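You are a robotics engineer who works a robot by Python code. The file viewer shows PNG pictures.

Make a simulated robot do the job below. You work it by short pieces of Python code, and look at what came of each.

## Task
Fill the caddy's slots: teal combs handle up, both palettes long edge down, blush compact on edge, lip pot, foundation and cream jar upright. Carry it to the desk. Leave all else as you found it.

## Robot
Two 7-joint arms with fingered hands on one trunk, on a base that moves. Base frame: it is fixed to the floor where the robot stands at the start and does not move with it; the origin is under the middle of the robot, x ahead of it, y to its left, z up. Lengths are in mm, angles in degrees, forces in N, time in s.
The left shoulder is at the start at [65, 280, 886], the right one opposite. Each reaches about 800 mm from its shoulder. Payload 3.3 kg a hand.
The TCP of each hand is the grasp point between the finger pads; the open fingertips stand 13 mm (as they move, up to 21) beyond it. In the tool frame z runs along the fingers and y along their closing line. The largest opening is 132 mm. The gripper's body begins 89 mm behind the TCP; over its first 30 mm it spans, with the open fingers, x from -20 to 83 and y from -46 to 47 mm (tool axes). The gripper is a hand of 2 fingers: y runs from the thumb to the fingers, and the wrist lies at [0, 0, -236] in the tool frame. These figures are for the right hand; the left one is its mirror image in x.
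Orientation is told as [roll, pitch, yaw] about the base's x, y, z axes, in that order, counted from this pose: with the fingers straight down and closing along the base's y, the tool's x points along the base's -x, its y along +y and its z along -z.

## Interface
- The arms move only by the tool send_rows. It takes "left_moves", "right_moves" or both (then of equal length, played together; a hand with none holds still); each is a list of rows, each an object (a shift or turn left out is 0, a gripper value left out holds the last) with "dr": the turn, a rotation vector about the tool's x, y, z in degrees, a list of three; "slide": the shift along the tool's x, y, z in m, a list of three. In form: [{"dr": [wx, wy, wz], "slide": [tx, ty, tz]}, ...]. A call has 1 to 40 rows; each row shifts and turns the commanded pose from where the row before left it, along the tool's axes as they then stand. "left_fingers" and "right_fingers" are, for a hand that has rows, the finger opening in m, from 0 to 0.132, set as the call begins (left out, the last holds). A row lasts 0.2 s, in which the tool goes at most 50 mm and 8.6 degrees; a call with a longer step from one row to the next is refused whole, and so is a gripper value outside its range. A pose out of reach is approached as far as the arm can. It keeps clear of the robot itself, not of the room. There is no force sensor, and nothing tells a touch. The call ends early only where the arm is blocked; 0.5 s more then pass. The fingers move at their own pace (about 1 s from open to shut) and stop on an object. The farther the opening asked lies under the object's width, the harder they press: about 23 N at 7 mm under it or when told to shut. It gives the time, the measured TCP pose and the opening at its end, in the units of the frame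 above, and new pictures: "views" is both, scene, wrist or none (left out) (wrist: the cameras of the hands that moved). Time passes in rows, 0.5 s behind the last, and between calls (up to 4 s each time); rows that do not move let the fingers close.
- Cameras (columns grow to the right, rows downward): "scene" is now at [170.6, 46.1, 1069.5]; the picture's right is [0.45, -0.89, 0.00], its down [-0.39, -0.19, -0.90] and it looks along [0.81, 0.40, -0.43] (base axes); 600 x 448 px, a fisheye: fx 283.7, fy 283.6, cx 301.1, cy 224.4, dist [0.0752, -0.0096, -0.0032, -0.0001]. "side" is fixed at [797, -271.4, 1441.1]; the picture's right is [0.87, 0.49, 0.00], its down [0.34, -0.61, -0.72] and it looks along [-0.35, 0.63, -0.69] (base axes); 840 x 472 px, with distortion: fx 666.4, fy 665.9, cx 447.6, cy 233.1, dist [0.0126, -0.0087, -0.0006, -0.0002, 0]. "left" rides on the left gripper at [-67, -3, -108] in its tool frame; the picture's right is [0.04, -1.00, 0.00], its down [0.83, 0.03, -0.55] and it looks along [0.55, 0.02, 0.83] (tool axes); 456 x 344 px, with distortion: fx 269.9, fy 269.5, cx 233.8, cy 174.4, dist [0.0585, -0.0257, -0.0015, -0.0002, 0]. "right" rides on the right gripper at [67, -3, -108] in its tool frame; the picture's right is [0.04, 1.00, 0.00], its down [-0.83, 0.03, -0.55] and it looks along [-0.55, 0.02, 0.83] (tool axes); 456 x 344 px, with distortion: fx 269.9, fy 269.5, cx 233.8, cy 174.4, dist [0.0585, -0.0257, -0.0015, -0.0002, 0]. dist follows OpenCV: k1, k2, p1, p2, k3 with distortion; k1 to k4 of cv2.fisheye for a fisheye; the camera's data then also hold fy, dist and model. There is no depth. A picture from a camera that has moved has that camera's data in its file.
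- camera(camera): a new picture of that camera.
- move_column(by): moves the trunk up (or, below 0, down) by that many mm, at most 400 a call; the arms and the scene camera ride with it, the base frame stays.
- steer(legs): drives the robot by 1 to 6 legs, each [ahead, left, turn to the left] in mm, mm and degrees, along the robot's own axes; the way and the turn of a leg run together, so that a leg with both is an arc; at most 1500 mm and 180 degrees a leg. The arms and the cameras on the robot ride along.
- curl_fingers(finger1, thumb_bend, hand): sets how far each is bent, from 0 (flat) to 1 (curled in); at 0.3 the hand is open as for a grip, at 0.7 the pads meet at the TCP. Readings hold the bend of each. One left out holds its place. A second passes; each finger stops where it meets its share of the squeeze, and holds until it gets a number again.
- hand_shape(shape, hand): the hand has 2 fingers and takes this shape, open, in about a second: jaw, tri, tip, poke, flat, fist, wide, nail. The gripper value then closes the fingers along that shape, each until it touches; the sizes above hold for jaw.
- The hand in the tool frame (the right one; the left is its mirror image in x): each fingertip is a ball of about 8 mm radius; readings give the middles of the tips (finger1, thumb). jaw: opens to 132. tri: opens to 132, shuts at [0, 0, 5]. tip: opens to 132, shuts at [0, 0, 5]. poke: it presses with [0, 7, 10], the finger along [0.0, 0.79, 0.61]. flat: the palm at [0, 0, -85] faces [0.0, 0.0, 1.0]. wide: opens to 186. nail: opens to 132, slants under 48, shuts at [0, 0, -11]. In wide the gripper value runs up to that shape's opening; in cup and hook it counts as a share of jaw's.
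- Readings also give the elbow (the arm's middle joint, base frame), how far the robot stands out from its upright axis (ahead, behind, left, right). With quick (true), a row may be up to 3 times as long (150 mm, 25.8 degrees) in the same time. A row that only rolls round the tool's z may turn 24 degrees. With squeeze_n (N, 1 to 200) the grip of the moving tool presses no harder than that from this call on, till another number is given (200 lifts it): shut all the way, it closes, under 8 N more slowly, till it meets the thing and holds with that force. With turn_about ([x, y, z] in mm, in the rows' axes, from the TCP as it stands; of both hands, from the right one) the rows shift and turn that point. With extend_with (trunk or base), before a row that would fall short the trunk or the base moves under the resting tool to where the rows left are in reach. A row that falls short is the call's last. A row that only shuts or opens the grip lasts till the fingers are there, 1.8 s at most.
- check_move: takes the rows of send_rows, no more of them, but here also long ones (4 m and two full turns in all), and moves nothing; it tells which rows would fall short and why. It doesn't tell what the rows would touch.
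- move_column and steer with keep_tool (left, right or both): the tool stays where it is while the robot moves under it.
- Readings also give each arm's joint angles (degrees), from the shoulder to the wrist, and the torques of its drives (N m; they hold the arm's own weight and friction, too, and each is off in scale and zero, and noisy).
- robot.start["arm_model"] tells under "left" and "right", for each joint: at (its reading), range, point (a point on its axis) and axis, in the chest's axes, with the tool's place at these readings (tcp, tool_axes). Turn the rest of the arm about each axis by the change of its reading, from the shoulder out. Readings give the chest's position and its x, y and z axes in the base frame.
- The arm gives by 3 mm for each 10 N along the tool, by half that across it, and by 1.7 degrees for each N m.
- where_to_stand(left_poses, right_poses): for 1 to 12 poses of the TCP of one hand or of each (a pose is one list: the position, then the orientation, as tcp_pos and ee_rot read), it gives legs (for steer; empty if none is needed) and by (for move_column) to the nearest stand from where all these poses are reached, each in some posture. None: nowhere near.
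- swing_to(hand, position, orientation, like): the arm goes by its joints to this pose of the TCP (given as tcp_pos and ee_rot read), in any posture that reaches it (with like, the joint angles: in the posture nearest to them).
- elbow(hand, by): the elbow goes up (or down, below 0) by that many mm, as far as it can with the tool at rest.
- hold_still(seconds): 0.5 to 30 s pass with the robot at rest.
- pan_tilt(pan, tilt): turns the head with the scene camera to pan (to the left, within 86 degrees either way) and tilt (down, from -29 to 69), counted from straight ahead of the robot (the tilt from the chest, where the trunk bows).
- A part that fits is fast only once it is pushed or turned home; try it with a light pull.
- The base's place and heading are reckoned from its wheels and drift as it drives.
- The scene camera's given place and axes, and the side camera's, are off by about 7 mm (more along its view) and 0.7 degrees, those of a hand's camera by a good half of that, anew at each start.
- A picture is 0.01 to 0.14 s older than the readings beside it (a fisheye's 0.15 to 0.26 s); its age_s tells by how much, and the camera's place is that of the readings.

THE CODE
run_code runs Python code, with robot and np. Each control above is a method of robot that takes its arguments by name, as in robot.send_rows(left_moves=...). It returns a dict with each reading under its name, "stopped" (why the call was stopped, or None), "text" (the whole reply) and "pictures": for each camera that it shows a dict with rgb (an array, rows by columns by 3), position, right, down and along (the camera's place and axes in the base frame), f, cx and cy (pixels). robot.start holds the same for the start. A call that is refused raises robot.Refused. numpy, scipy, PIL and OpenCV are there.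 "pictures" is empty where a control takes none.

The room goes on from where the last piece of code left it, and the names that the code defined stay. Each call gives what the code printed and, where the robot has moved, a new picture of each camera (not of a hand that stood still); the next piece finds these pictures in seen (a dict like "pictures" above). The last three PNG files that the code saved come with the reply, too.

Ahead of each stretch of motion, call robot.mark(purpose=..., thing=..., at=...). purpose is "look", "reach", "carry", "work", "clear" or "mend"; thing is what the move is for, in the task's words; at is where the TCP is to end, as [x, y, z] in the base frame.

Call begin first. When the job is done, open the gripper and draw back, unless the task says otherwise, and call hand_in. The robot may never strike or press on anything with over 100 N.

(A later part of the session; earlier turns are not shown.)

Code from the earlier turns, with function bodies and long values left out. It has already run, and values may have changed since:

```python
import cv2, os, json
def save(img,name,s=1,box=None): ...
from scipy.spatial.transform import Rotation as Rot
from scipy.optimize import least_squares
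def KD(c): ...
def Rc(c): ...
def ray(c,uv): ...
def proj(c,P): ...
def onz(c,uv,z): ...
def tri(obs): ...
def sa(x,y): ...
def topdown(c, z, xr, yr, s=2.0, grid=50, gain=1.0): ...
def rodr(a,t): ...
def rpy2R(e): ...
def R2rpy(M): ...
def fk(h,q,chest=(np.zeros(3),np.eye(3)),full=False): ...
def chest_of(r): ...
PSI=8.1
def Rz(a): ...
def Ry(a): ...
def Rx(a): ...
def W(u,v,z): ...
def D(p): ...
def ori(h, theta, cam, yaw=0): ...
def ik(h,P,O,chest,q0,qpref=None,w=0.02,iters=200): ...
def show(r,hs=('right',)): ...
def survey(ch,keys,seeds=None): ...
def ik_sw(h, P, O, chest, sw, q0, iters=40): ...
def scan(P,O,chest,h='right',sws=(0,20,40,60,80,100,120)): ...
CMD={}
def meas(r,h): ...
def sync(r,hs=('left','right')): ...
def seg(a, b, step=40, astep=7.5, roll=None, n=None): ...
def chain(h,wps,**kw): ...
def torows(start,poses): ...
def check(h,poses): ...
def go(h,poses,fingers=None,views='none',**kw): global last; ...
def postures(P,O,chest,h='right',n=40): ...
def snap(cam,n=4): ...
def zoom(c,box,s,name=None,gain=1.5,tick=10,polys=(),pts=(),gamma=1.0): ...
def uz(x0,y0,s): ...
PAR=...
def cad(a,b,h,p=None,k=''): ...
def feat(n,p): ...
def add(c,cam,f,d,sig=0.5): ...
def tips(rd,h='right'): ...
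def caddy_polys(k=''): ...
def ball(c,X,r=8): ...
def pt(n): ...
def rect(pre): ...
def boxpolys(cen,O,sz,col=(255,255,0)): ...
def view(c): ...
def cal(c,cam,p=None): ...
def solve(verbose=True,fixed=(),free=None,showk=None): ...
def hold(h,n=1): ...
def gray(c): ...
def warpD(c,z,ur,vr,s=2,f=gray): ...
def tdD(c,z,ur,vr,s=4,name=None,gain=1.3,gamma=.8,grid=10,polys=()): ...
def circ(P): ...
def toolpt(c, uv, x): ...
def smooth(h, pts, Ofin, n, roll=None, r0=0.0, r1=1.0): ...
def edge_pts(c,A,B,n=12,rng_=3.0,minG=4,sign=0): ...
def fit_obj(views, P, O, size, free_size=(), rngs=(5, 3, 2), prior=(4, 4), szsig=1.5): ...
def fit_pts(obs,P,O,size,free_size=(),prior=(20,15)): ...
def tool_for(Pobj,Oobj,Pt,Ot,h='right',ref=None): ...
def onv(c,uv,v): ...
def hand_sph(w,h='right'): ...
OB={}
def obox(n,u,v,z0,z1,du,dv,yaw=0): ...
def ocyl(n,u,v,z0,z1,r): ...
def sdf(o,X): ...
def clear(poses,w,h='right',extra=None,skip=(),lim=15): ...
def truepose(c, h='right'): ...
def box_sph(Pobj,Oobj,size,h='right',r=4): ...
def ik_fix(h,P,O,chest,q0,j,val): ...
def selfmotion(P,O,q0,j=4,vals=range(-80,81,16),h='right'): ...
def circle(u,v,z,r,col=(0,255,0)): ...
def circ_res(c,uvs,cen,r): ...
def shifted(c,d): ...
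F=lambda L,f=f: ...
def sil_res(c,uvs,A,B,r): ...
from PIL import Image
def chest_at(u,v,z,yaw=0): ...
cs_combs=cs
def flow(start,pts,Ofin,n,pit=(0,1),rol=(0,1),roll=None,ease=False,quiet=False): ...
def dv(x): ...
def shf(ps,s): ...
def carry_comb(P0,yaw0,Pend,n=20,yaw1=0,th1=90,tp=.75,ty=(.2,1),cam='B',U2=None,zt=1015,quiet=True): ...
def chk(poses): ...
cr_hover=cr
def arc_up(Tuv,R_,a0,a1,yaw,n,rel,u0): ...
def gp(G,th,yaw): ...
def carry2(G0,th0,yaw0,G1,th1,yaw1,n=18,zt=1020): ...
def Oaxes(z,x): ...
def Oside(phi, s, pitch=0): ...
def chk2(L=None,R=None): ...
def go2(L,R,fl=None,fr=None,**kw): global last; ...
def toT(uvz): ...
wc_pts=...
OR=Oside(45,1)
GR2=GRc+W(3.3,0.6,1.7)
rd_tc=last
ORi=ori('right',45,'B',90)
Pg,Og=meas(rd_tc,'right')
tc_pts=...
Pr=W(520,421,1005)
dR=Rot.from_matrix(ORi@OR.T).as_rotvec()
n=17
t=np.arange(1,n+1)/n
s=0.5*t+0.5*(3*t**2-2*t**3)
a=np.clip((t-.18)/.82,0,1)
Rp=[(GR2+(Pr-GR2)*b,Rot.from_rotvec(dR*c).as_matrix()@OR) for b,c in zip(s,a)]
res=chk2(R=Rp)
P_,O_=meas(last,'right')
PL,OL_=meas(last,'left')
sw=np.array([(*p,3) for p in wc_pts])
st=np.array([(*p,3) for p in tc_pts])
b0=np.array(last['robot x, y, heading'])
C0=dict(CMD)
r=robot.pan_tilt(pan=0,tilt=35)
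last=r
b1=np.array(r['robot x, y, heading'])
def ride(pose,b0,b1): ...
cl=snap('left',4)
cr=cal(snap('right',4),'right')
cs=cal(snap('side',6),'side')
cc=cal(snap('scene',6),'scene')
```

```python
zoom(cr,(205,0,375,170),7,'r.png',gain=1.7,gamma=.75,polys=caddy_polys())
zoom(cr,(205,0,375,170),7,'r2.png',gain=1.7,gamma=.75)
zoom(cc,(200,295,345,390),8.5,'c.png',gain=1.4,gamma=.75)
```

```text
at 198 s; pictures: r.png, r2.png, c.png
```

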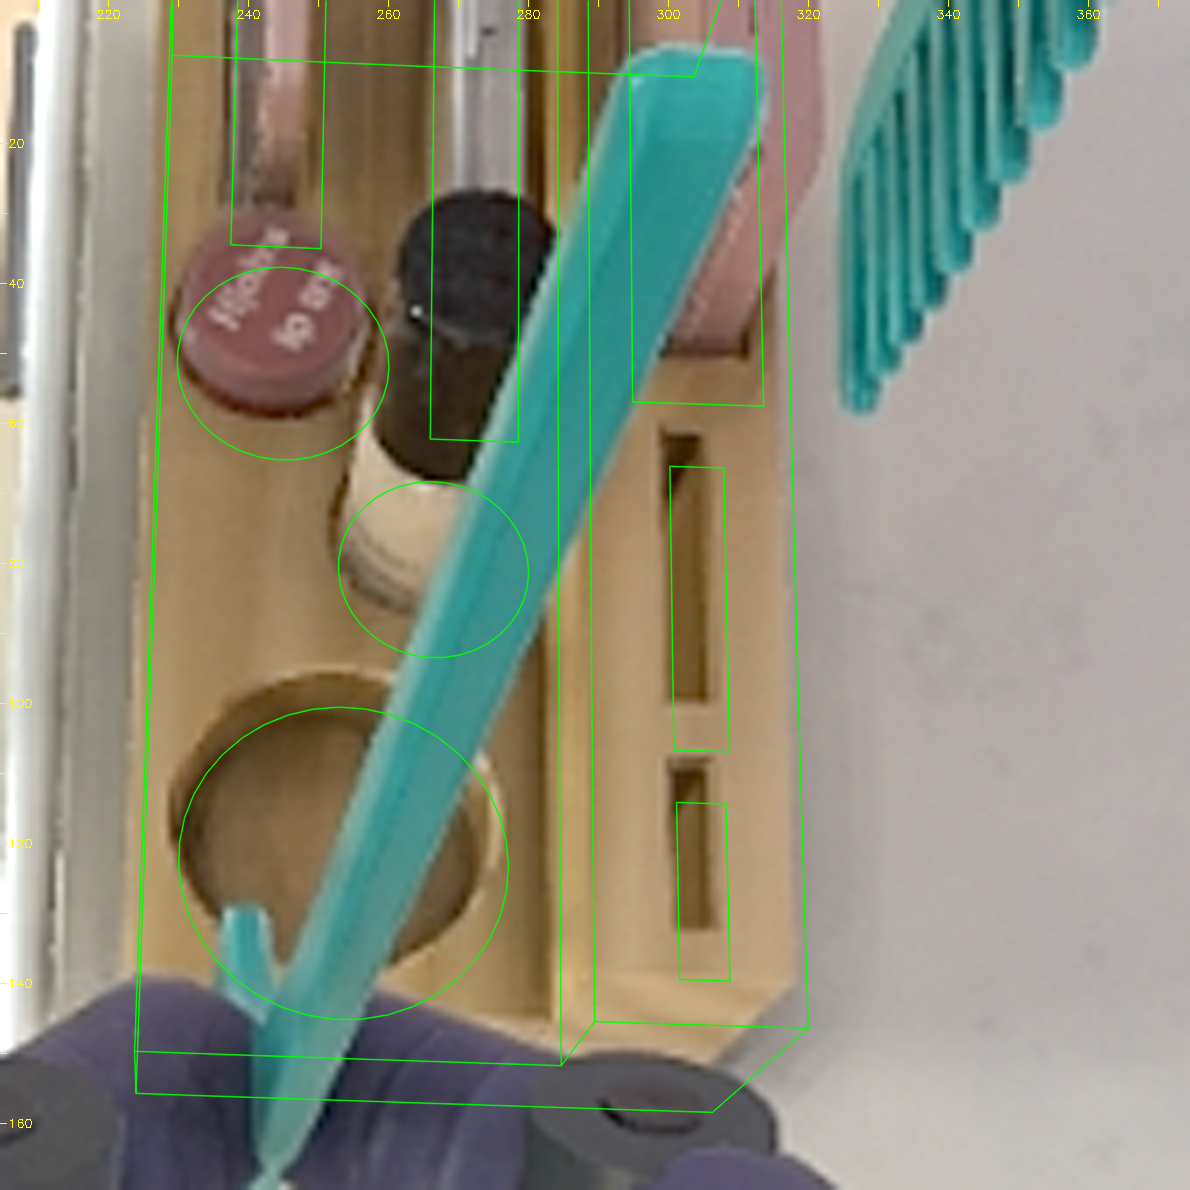

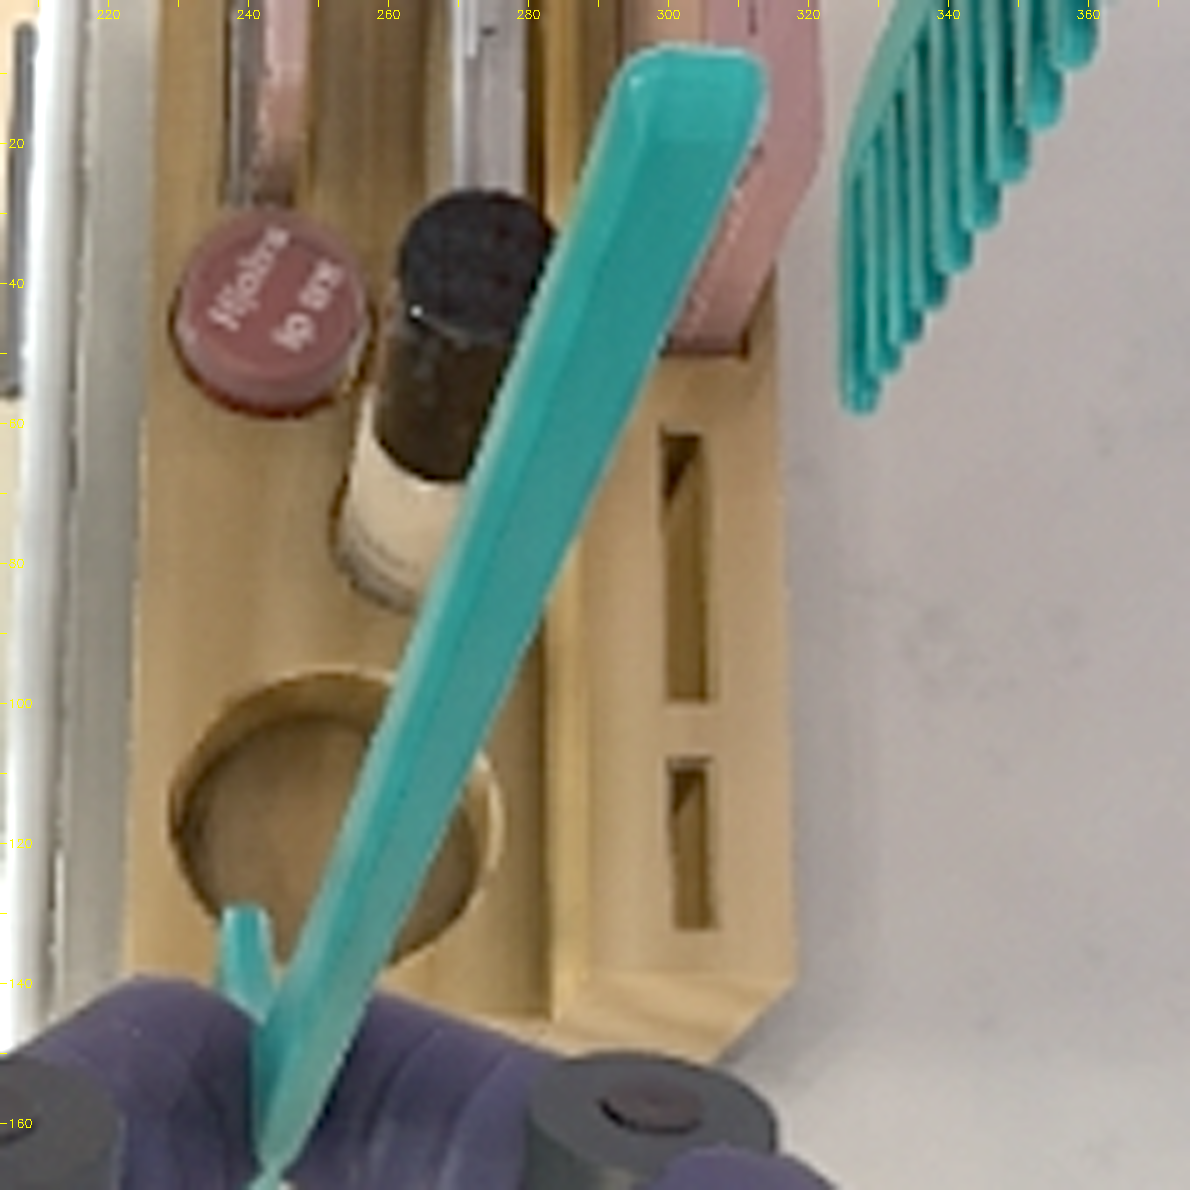

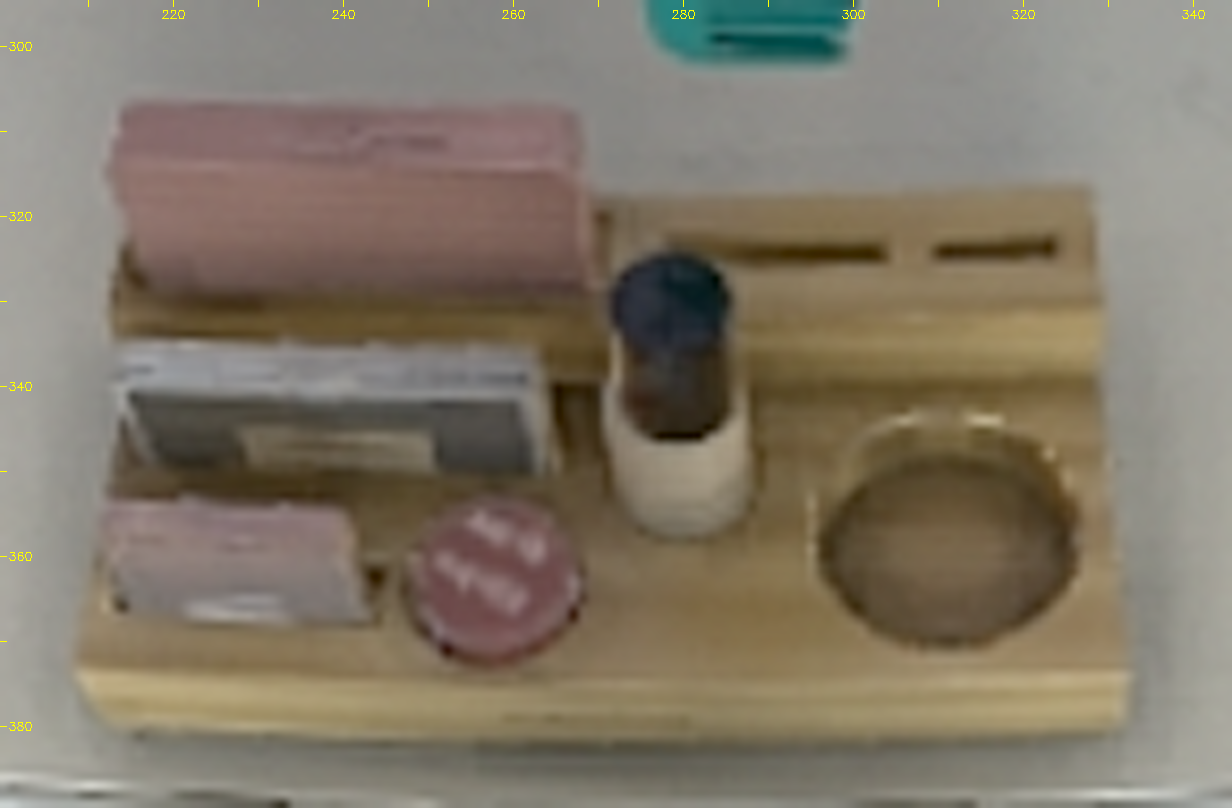

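```python
fr_=uz(205,0,7);fc_=uz(200,295,8.5)
obs=[(cr,'c.br2',fr_(798,980),.6),(cr,'c.sr2',fr_(585,972),1),(cr,'wc.fl',fr_(655,425),.7),(cr,'wc.bl',fr_(710,426),.7),(cr,'wc.fr',fr_(660,708),.7),(cr,'wc.br',fr_(715,709),.7),
     (cr,'tc.fl',fr_(664,753),.7),(cr,'tc.bl',fr_(716,754),.7),(cr,'tc.fr',fr_(668,934),.7),(cr,'tc.br',fr_(720,935),.7),(cr,'jar',fr_(335,823),1),
     (cc,'c.br2',fc_(1093,185),.7),(cc,'c.fr1',fc_(1133,672),.7),(cc,'c.fl1',fc_(75,668),.7),(cc,'c.sr2',fc_(1105,308),.7)]
C0_=W(600,100,0)
def Tn(x): R_=Rz(x[2]);return R_,C0_-R_@C0_+W(x[0],x[1],0)   # old -> odometry
def res(x):
    R_,t_=Tn(x);return np.concatenate([(proj(c,R_@feat(n,PAR)+t_)-np.array(uv))/s for c,n,uv,s in obs]+[[x[2]/.5]])
o=least_squares(res,[0,8,0],loss='soft_l1');print(o.x,(o.fun[:-1].reshape(-1,2)).round(1).tolist())
DR=list(Tn(o.x))
def old(P,O=None):
    R_,t_=DR;P=R_.T@(np.array(P,float)-t_)
    return P if O is None else (P,R_.T@O)
def odo(P): return [float(x) for x in DR[0]@P+DR[1]]
def meas(r,h): return old(r[h+'_tcp_pos'],rpy2R(r[h+'_ee_rot']))
def chest_of(r): return old(r['chest position'],np.array(r['chest axes'],float).T)
cal0=cal
def cal(c,cam,p=None):
    o=cal0(c,cam,p)
    if cam!='side':
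        o['position']=old(o['position'])
        for k in('right','down','along'):o[k]=DR[0].T@np.array(o[k])
    return o
def show(r,hs=('right',)):
    print('stopped:',r['stopped'],'t',r['time_s'])
    for h in hs:
        print(h,'tcpD',D(meas(r,h)[0]),'rot',r[h+'_ee_rot'],'w',r[h+'_gripper_width'],'tips',r[h+'_fingertips'],'q',r[h+'_joint angles'],'tq',r[h+'_joint torques'],'elbD',D(old(r[h+'_elbow'])))
    print('base',r['robot x, y, heading'],'chest',r['chest position'],r['chest axes'][0],'travel',r['trunk travel left (down, up)'])
CMD['left']=(CMD['left'][0]+W(2.5,0,0),CMD['left'][1])
for h in('left','right'):CMD[h]=old(*CMD[h]);print(h,D(CMD[h][0]),D(meas(last,h)[0]))
cl=cal(snap('left',4),'left');cr=cal(snap('right',4),'right');cs=cal(snap('side',6),'side');cc=cal(snap('scene',6),'scene')
PL,OL_=meas(last,'left')
zoom(cs,(470,110,570,340),5,'s.png',gain=1.4,gamma=.8,pts=tips(last,'left')+[PL+OL_@p for p in wc_pts])
zoom(cc,(250,200,340,340),8,'c.png',gain=1.3,gamma=.8,polys=caddy_polys(),pts=[PL+OL_@p for p in wc_pts])
zoom(cr,(280,0,400,150),7,'r.png',gain=1.6,gamma=.75,polys=caddy_polys(),pts=[PL+OL_@p for p in wc_pts])
```

```text
[-2.   8.4  0.3] [[-0.1, 0.1], [-0.0, 0.4], [0.6, -0.3], [0.4, -0.2], [0.6, -0.6], [0.7, -0.5], [0.4, 0.8], [-0.2, 0.9], [0.3, -0.3], [-0.1, -0.2], [-0.0, -0.4], [0.6, 2.6], [-0.2, 2.5], [0.1, 1.6], [0.9, 3.2]]
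left [ 642.4   85.  1065. ] [ 643.2   85.2 1065. ]
right [ 556.7  -80.2 1005. ] [ 556.9  -79.8 1004.8]
at 198 s; pictures: s.png, c.png, r.png
```

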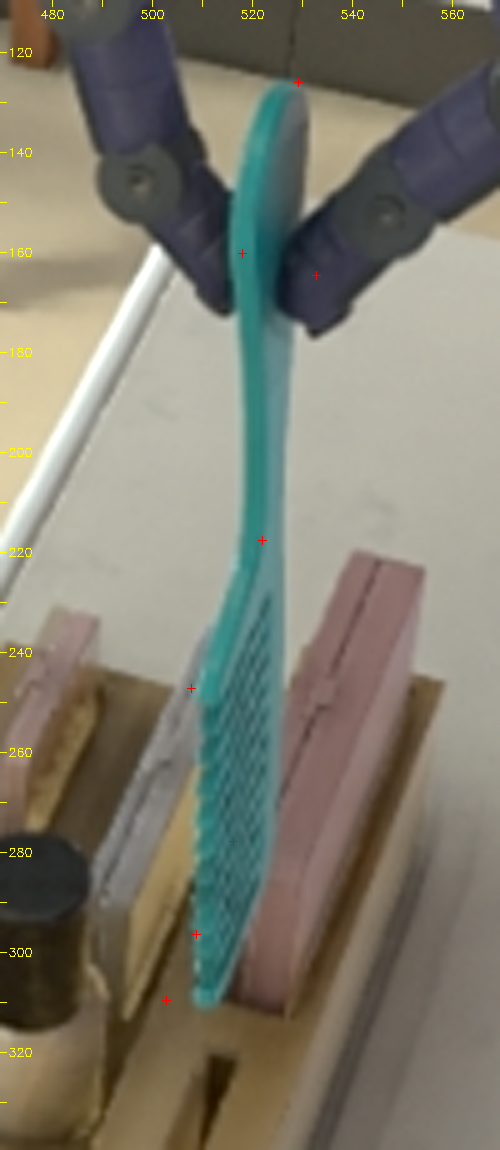

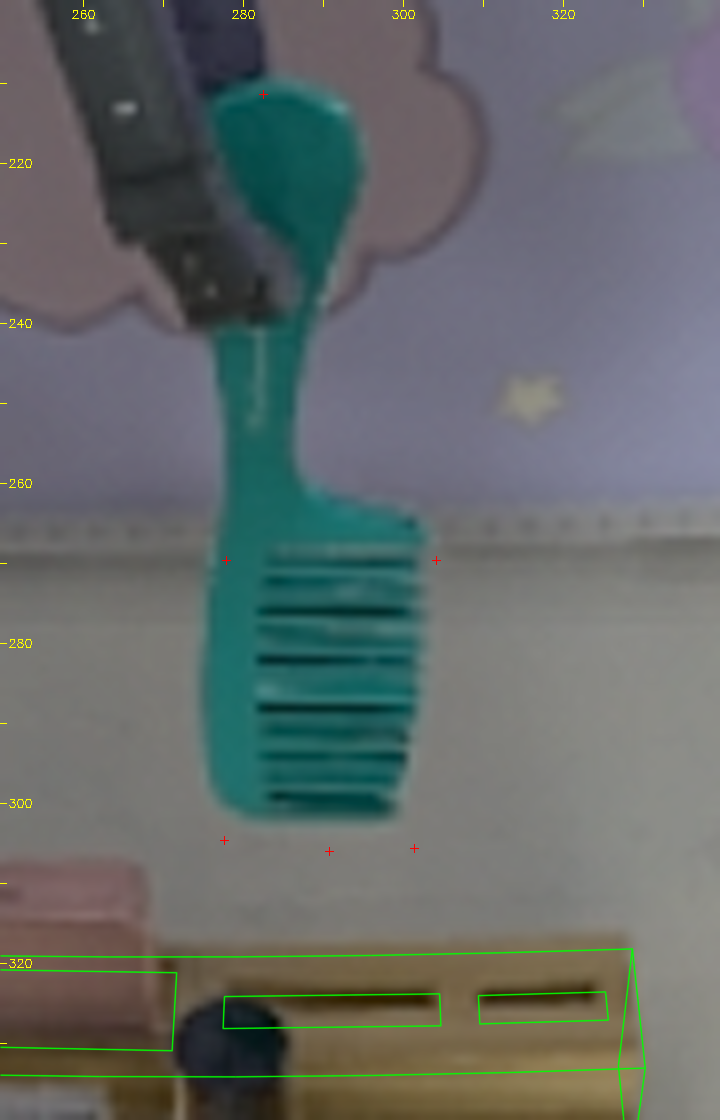

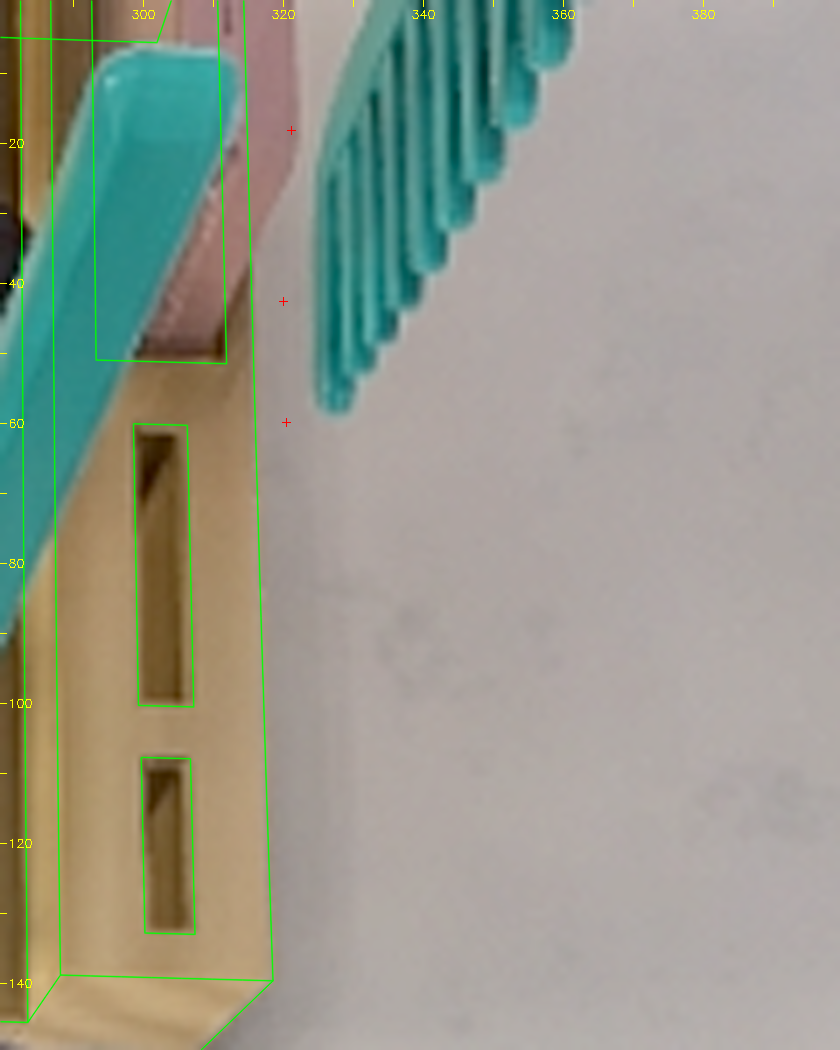

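```python
def teal(c,s=5):
    im=cv2.resize(c['rgb'].astype(np.float32),None,fx=s,fy=s,interpolation=cv2.INTER_CUBIC)
    T=np.minimum(im[...,1],im[...,2]*1.15)-im[...,0];return T
def teal_pts(c,box=None,s=5,frac=.5):
    T=teal(c,s)
    if box is not None:
        M=np.zeros(T.shape,bool);x0,y0,x1,y1=[int(max(b,0)*s) for b in box];M[y0:y1,x0:x1]=True;T=np.where(M,T,-20)
    hi=np.median(T[T>25]);bg=-8
    m=(T>bg+frac*(hi-bg)).astype(np.uint8);cn,_=cv2.findContours(m,cv2.RETR_LIST,cv2.CHAIN_APPROX_NONE)
    p=np.concatenate([k[:,0] for k in cn if len(k)>40]);return (p+.5)/s-.5
# outlines from the top views
def outline(c,z,box):
    p=teal_pts(c,box);return np.array([D(onz(c,q,z))[:2] for q in p[::3]])
ow=outline(cr_hover,759.5,(210,0,295,245));ow=ow[ow[:,0]<600]
from scipy.spatial import ConvexHull
hd=ow[ow[:,1]<400];hd=hd[ConvexHull(hd).vertices]
oh=outline(cs_combs,758.5,(515,143,550,175));oh=oh[(oh[:,1]>470)&(oh[:,0]<595)];oh=oh[ConvexHull(oh).vertices]+[0.7,1.5]
print(hd.min(0),hd.max(0),oh.min(0),oh.max(0))
def model(pl,u0,v0,th):
    ab=np.c_[pl[:,1]-v0,pl[:,0]-u0]
    return np.array([(cth,-b,a) for a,b in ab for cth in(-th/2,th/2)])   # x thickness, y toward spine (+v when standing), z toward handle
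WC=[(model(hd,570,293.5,3.6),lambda p:p[2]<99),(model(oh,570,293.5,3.6),lambda p:p[2]>185)]
def fit_sil(parts,views,P,O,grip=None,rads=(14,8,5),verbose=True):
    x=np.zeros(6);pose=lambda x:(P+x[:3],O@Rot.from_rotvec(np.radians(x[3:])).as_matrix())
    PT=[]
    for c,sig,use in views:
        q=np.concatenate([proj(c,P+m@O.T) for m,_ in parts]);q=q[(q>-5e3).all(1)]
        PT.append(teal_pts(c,(*(q.min(0)-20),*(q.max(0)+20))))
    for rad in rads:
        p,o=pose(x);E=[]
        for (c,sig,use),pts in zip(views,PT):
            h_,w_=c['rgb'].shape[:2]
            for i,(m,ok) in enumerate(parts):
                if i not in use:continue
                q=proj(c,p+m@o.T)
                for an in np.radians(np.arange(0,360,12)):
                    d=np.array([np.cos(an),np.sin(an)]);j=(q@d).argmax()
                    if not ok(m[j]) or not(4<q[j,0]<w_-5 and 4<q[j,1]<h_-5):continue
                    near=np.linalg.norm(pts-q[j],axis=1)<rad
                    if near.sum()<5:continue
                    k=np.linalg.norm(q-q[j],axis=1)<rad*.7
                    E.append((c,m[k],d,(pts[near]@d).max(),sig,i))
        def res(x):
            p,o=pose(x);r=[((proj(c,p+m@o.T)@d).max()-s_)/sig for c,m,d,s_,sig,i in E]
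            r+=list(x[:3]/15)+list(x[3:]/4)
            if grip is not None: r+=list(((p+o@grip[0])-grip[1])/grip[2])
            return np.array(r)
        r=least_squares(res,x,loss='soft_l1');x=r.x
    p,o=pose(x)
    if verbose:
        print('tip centre',D(p).round(1),'tilt u,v,z',np.degrees(Rot.from_matrix(Rz(-PSI)@o).as_rotvec()).round(1))
        for c,sig,use in views:
            e=np.array([r.fun[i]*sig for i,a in enumerate(E) if a[0] is c]);print('  n',len(e),'mean',e.mean().round(2) if len(e) else 0,'rms',np.sqrt((e**2).mean()).round(2) if len(e) else 0)
    return p,o
def sil_polys(parts,p,o):
    out=[]
    for m,_ in parts:
        for k in(0,1):
            X=p+m[k::2]@o.T;out.append(np.vstack([X,X[:1]]))
    return out
Pw,Owc=fit_sil(WC,[(cs,.5,(0,1)),(cr,.5,(0,)),(cc,3,(0,1))],W(648,80,888),Rz(PSI)@Rx(1)@Ry(-2))
a=zoom(cs,(480,110,560,340),4.5,None,gain=1.4,gamma=.8,polys=sil_polys(WC,Pw,Owc))
b=zoom(cr,(300,0,380,115),9,None,gain=1.6,gamma=.75,polys=sil_polys(WC,Pw,Owc))
c=zoom(cc,(265,200,315,315),9,None,gain=1.3,gamma=.8,polys=sil_polys(WC,Pw,Owc))
Image.fromarray(np.hstack([a[:1035],b[:1035],c[:1035]])).save('s.png')
```

```text
[544.7 292.4] [594.9 400. ] [548.2 472.7] [581.7 507.8]
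tip centre [648.   78.1 886.2] tilt u,v,z [ 1.7 -2.5  0.7]
  n 32 mean 0.14 rms 0.61
  n 14 mean -0.01 rms 0.19
  n 37 mean 0.27 rms 2.35
at 198 s; pictures: s.png
```

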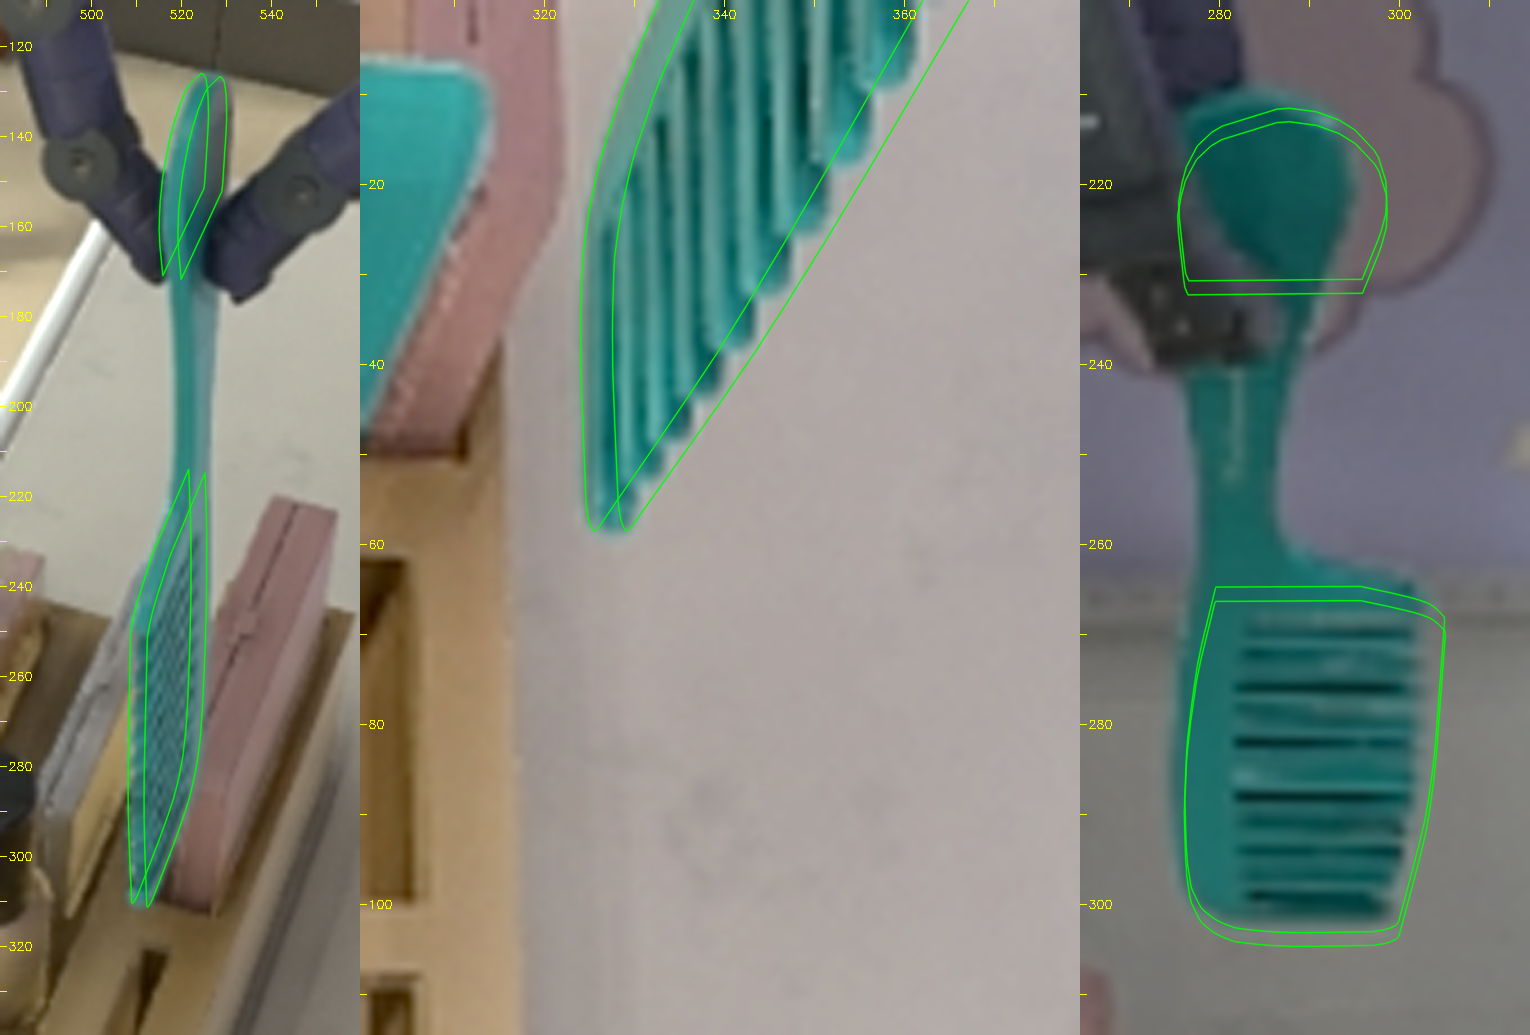

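```python
def fixcam(c,obs,tsig=2.):
    M=Rc(c)
    def mk(x):
        o=dict(c);M2=M@Rot.from_rotvec(np.radians(x[:3])).as_matrix();o['right'],o['down'],o['along']=M2.T;o['position']=c['position']+x[3:];return o
    r=least_squares(lambda x:np.concatenate([(proj(mk(x),feat(n,PAR) if isinstance(n,str) else n)-np.array(uv))/.6 for n,uv in obs]+[x[:3]/.5,x[3:]/tsig]),np.zeros(6));print('fix',r.x.round(2));return mk(r.x)
sc_obs=[(n,uv) for c,n,uv,s in obs if n.startswith('c.') and uv[1]>300]
ccf=fixcam(cc,sc_obs)
gW=np.array([0,7.8,172.]);gT=np.mean(tips(last,'left'),0)
Pw,Owc=fit_sil(WC,[(cs,.6,(0,1)),(cr,.6,(0,)),(ccf,1.2,(0,1))],Pw,Owc,grip=(gW,gT,2.))
slotW=cad(PAR['wc_a'],PAR['wc_b'],PAR['h2']);Oup=Rz(PSI+PAR['cyaw']);print(D(slotW))
Pt,Ot_=tool_for(Pw,Owc,slotW+[0,0,9],Oup,'left');print(D(Pt),R2rpy(Ot_))
ps=seg(CMD['left'],(Pt,Ot_),n=5);print(chk2(L=ps+[(Pt-[0,0,60],Ot_)]))
r=go('left',ps)
cl=cal(snap('left',4),'left');cr=cal(snap('right',4),'right');cs=cal(snap('side',6),'side');cc=cal(snap('scene',6),'scene');ccf=fixcam(cc,sc_obs)
def showW(Pw,Owc,parts=None,sb=(470,250,550,400),rb=(280,30,370,145),cb=(262,270,335,345)):
    parts=parts or WC;pl=sil_polys(parts,Pw,Owc)+[(p,(255,255,0)) for p in caddy_polys()[:5]]
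    a=zoom(cs,sb,7,None,gain=1.4,gamma=.8,polys=pl);b=zoom(cr,rb,9,None,gain=1.6,gamma=.75,polys=pl);c=zoom(ccf,cb,9,None,gain=1.3,gamma=.8,polys=pl)
    H=max(x.shape[0] for x in(a,b,c));Image.fromarray(np.hstack([np.pad(x,((0,H-x.shape[0]),(0,0),(0,0))) for x in(a,b,c)])).save('s.png')
Pw,Owc=fit_sil(WC,[(cs,.6,(0,1)),(cr,.6,(0,)),(ccf,1.2,(0,1))],slotW+[0,0,9],Oup,grip=(gW,np.mean(tips(last,'left'),0),2.))
showW(Pw,Owc)
```

```text
fix [-0.3  0.2  0.2 -0.2 -0.1 -0.5]
tip centre [648.1  78.6 885.4] tilt u,v,z [ 1.4 -2.6  0.7]
  n 32 mean 0.22 rms 0.66
  n 14 mean -0.01 rms 0.25
  n 37 mean 0.09 rms 1.2
[643.6  77.9 816.2]
[ 645.9   88.9 1004.7] [ 2.6 16.5 97.8]
OK
stopped: None t 199.7
left tcpD [ 647.9   88.3 1005.6] rot [2.7, 16.6, 98.1] w 1.9 tips [[0.4, 8.0, 3.7], [0.4, -5.7, 4.2]] q [122.9, -2.3, -114.5, 61.3, -64.3, 48.0, -18.0] tq [14.53, 2.2, 3.1, -3.6, 0.31, 0.16, -0.07] elbD [ 475.3  309.4 1286.6]
base [177.2, 95.9, 7.9] chest [187.0, 98.1, 1147.1] [0.9894, 0.1384, -0.0445] travel [-429.0, 332.0]
errD [ 2.  -0.5  0.9] ang 0.14
fix [-0.3  0.2  0.2 -0.3 -0.1 -0.4]
tip centre [644.   77.6 826.2] tilt u,v,z [ 0.2 -0.1 -0.7]
  n 32 mean 0.08 rms 0.3
  n 16 mean 0.31 rms 0.46
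  n 36 mean 0.04 rms 0.63
at 200 s; pictures: scene, left, side
```

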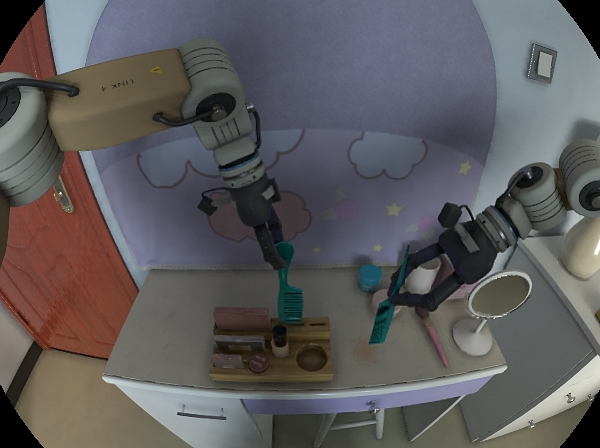

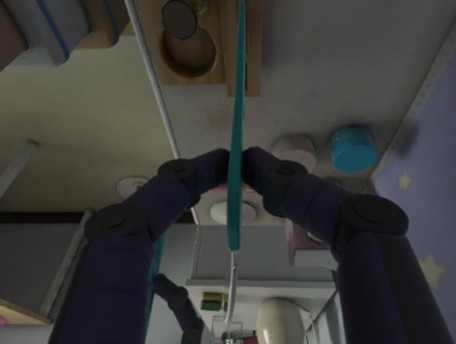

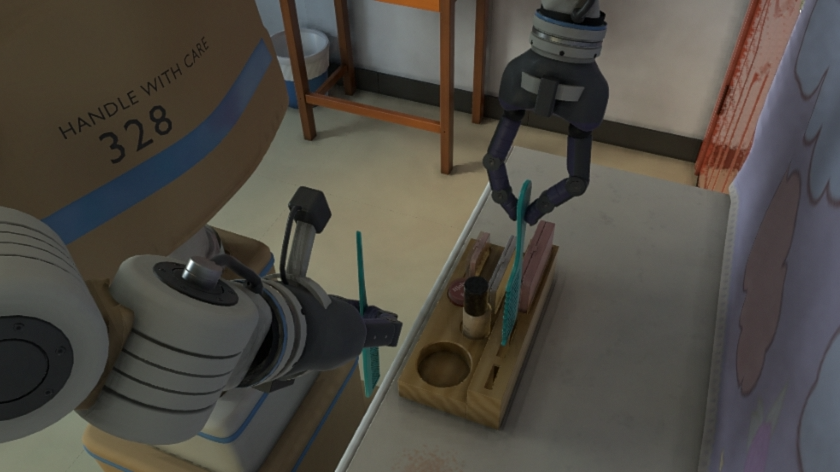

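```python
showW(Pw,Owc);Image.open('s.png').save('ov.png')
a=zoom(cs,(480,290,540,375),12,None,gain=1.4,gamma=.8);b=zoom(cr,(285,35,345,120),12,None,gain=1.6,gamma=.75)
Image.fromarray(np.hstack([a,b])).save('raw.png')
```

```text
at 200 s; pictures: raw.png
```

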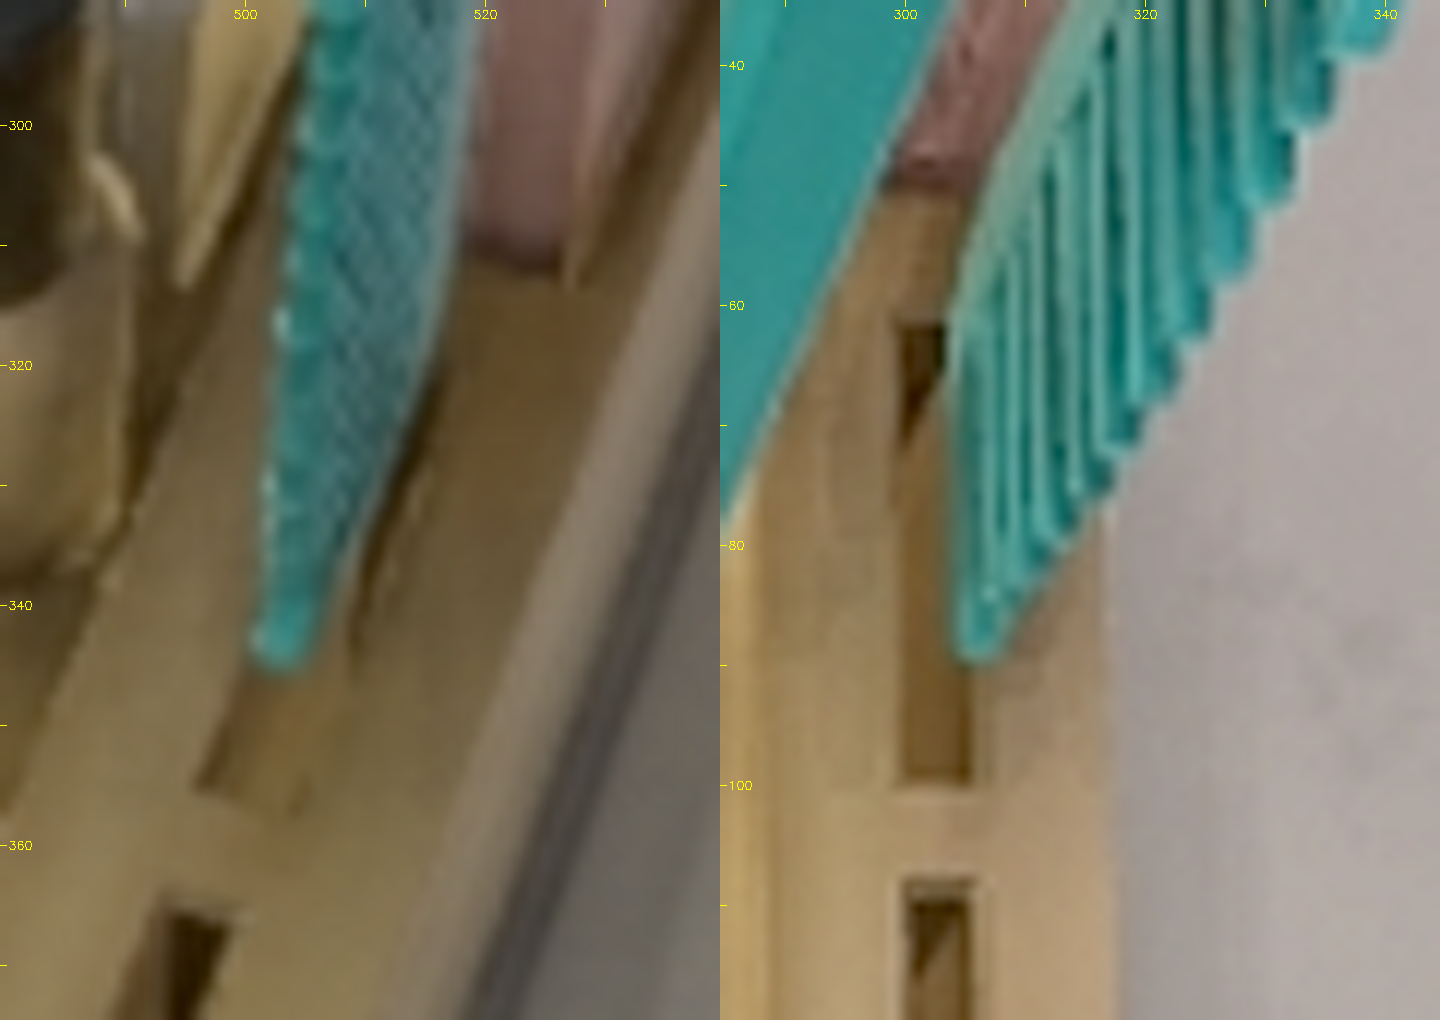

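```python
def showW(Pw,Owc,parts=None,sb=(475,250,545,390),rb=(280,30,355,140),cb=(262,270,335,345)):
    parts=parts or WC;pl=sil_polys(parts,Pw,Owc)+[(p,(255,255,0)) for p in caddy_polys()[:5]]
    a=zoom(cs,sb,6,None,gain=1.4,gamma=.8,polys=pl);b=zoom(cr,rb,7,None,gain=1.6,gamma=.75,polys=pl);c=zoom(ccf,cb,7,None,gain=1.3,gamma=.8,polys=pl)
    H=max(x.shape[0] for x in(a,b,c));Image.fromarray(np.hstack([np.pad(x,((0,H-x.shape[0]),(0,0),(0,0))) for x in(a,b,c)])).save('s.png')
P0,O0=CMD['left'];P0=P0+W(-0.3,0.3,0)
r=go('left',[(P0-[0,0,d],O0) for d in (5,11,17,24)])
cr=cal(snap('right',4),'right');cs=cal(snap('side',6),'side');cc=cal(snap('scene',6),'scene');ccf=fixcam(cc,sc_obs)
Pw2=Pw+W(-.3,.3,-24)
showW(Pw2,Owc)
zoom(cs,(470,170,570,380),5,'s2.png',gain=1.4,gamma=.8,polys=sil_polys(WC,Pw2,Owc)[2:])
```

```text
stopped: None t 200.9
left tcpD [647.7  88.3 980.4] rot [2.7, 16.6, 98.1] w 1.9 tips [[0.4, 8.0, 3.7], [0.4, -5.7, 4.2]] q [119.8, -0.8, -113.3, 64.1, -63.1, 43.5, -16.8] tq [14.37, 1.81, 3.87, -2.86, 0.32, 0.01, -0.02] elbD [ 483.9  313.6 1273.4]
base [177.2, 95.9, 7.9] chest [187.1, 98.2, 1147.0] [0.9894, 0.1384, -0.0445] travel [-429.0, 332.0]
errD [ 2.1 -0.9 -0.3] ang 0.14
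fix [-0.3  0.2  0.2 -0.3 -0.1 -0.4]
at 201 s; pictures: scene, left, side, s.png, s2.png
```

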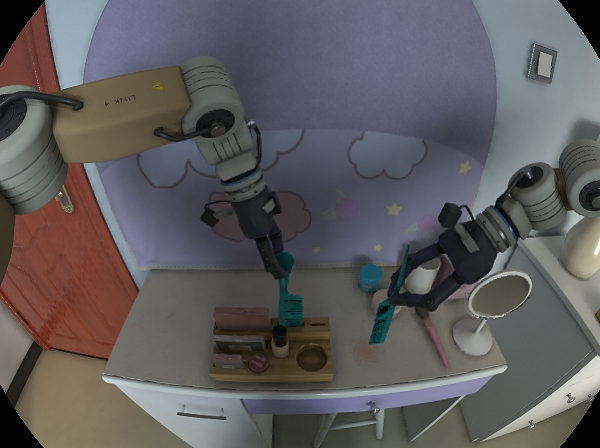

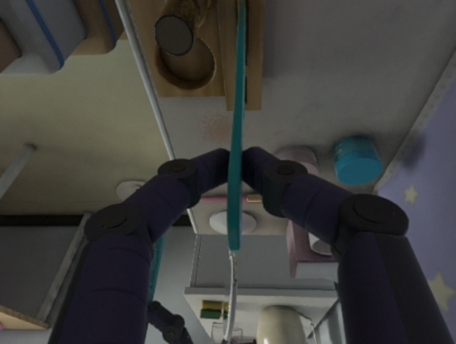

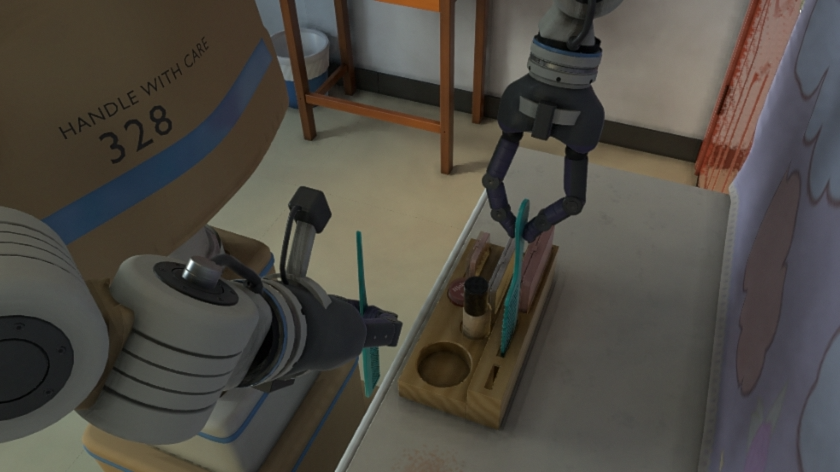

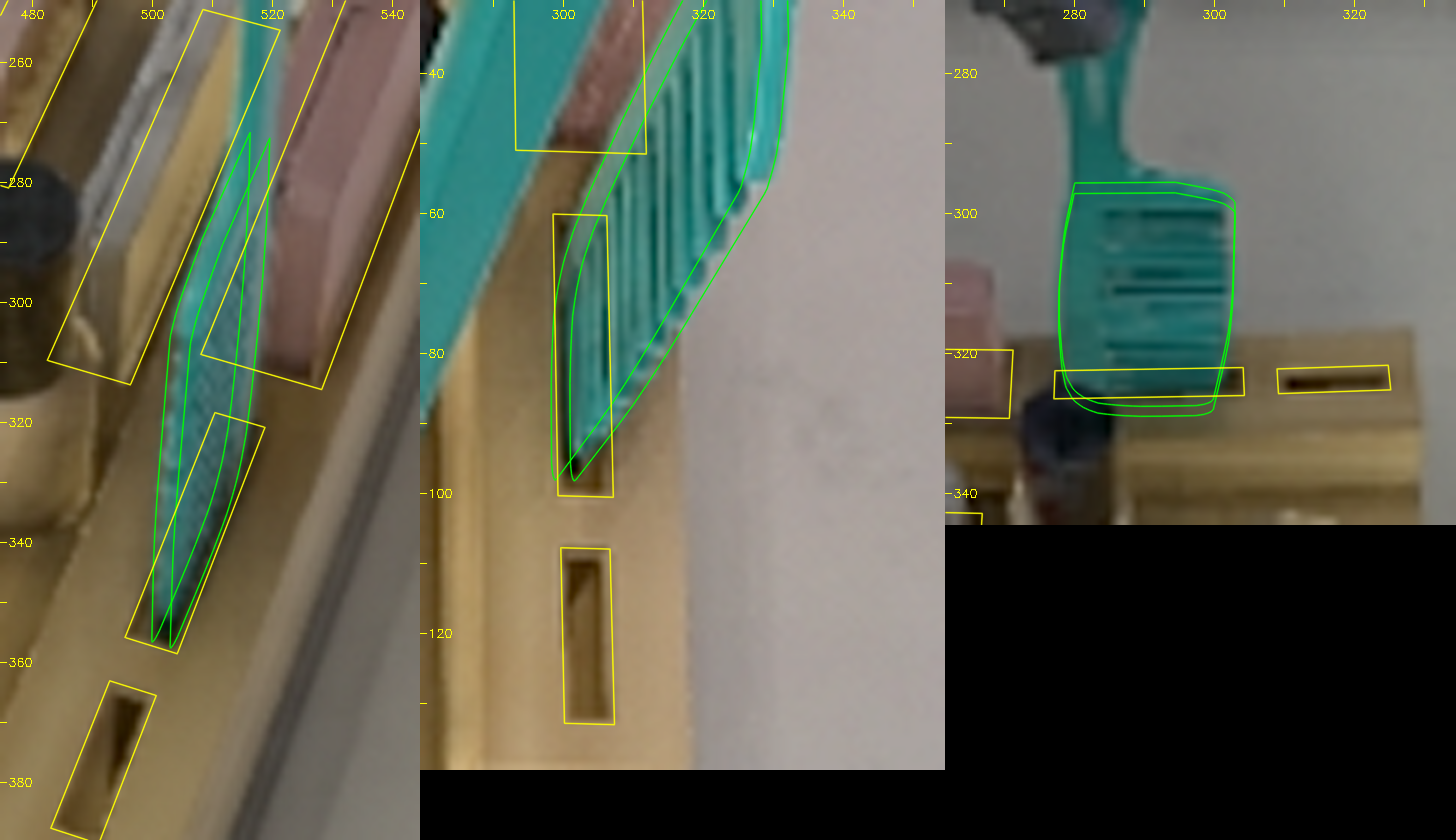

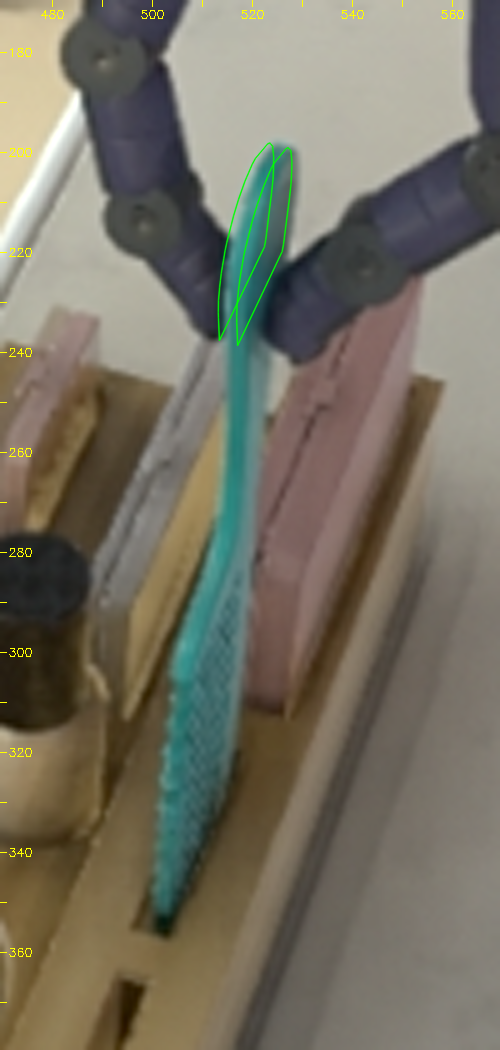

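```python
z0=meas(last,'left')[0][2]+24
for ds in ([32,40,47,52],[56],[60],[64],[68]):
    r=robot.send_rows(left_moves=torows(CMD['left'],[(P0-[0,0,d],O0) for d in ds]));last=r;CMD['left']=(P0-[0,0,ds[-1]],O0)
    e=meas(r,'left')[0][2]-CMD['left'][0][2]
    print(ds[-1],'tip z',826.2-ds[-1],'err',round(e,1),r['left_joint torques'],r['left_ee_rot'],r['stopped'])
    if e>2.0 or r['left_joint torques'][0]<12:break
cr=cal(snap('right',4),'right');cs=cal(snap('side',6),'side');cc=cal(snap('scene',6),'scene');ccf=fixcam(cc,sc_obs)
Pw2=Pw+W(-.3,.3,-ds[-1]);showW(Pw2,Owc)
cl=snap('left',3);zoom(cl,(170,0,310,270),4,'l.png',gain=1.4,gamma=.7)
```

```text
52 tip z 774.2 err 0.6 [14.33, 1.5, 3.57, -3.22, 0.43, 0.14, -0.1] [2.7, 16.6, 98.1] None
56 tip z 770.2 err 0.2 [14.56, 2.34, 3.9, -2.72, 0.42, 0.0, -0.04] [2.8, 16.6, 98.1] None
60 tip z 766.2 err 0.2 [14.47, 2.41, 4.21, -2.75, 0.43, 0.0, -0.02] [2.7, 16.6, 98.1] None
64 tip z 762.2 err -0.3 [14.72, 2.37, 4.22, -2.62, 0.31, 0.02, -0.02] [2.7, 16.6, 98.1] None
68 tip z 758.2 err 3.9 [11.84, 1.2, 2.73, -1.76, 0.19, -0.02, -0.1] [2.7, 16.6, 98.1] None
fix [-0.3  0.2  0.2 -0.2 -0.1 -0.5]
at 205 s; pictures: scene, left, side, s.png, l.png
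```

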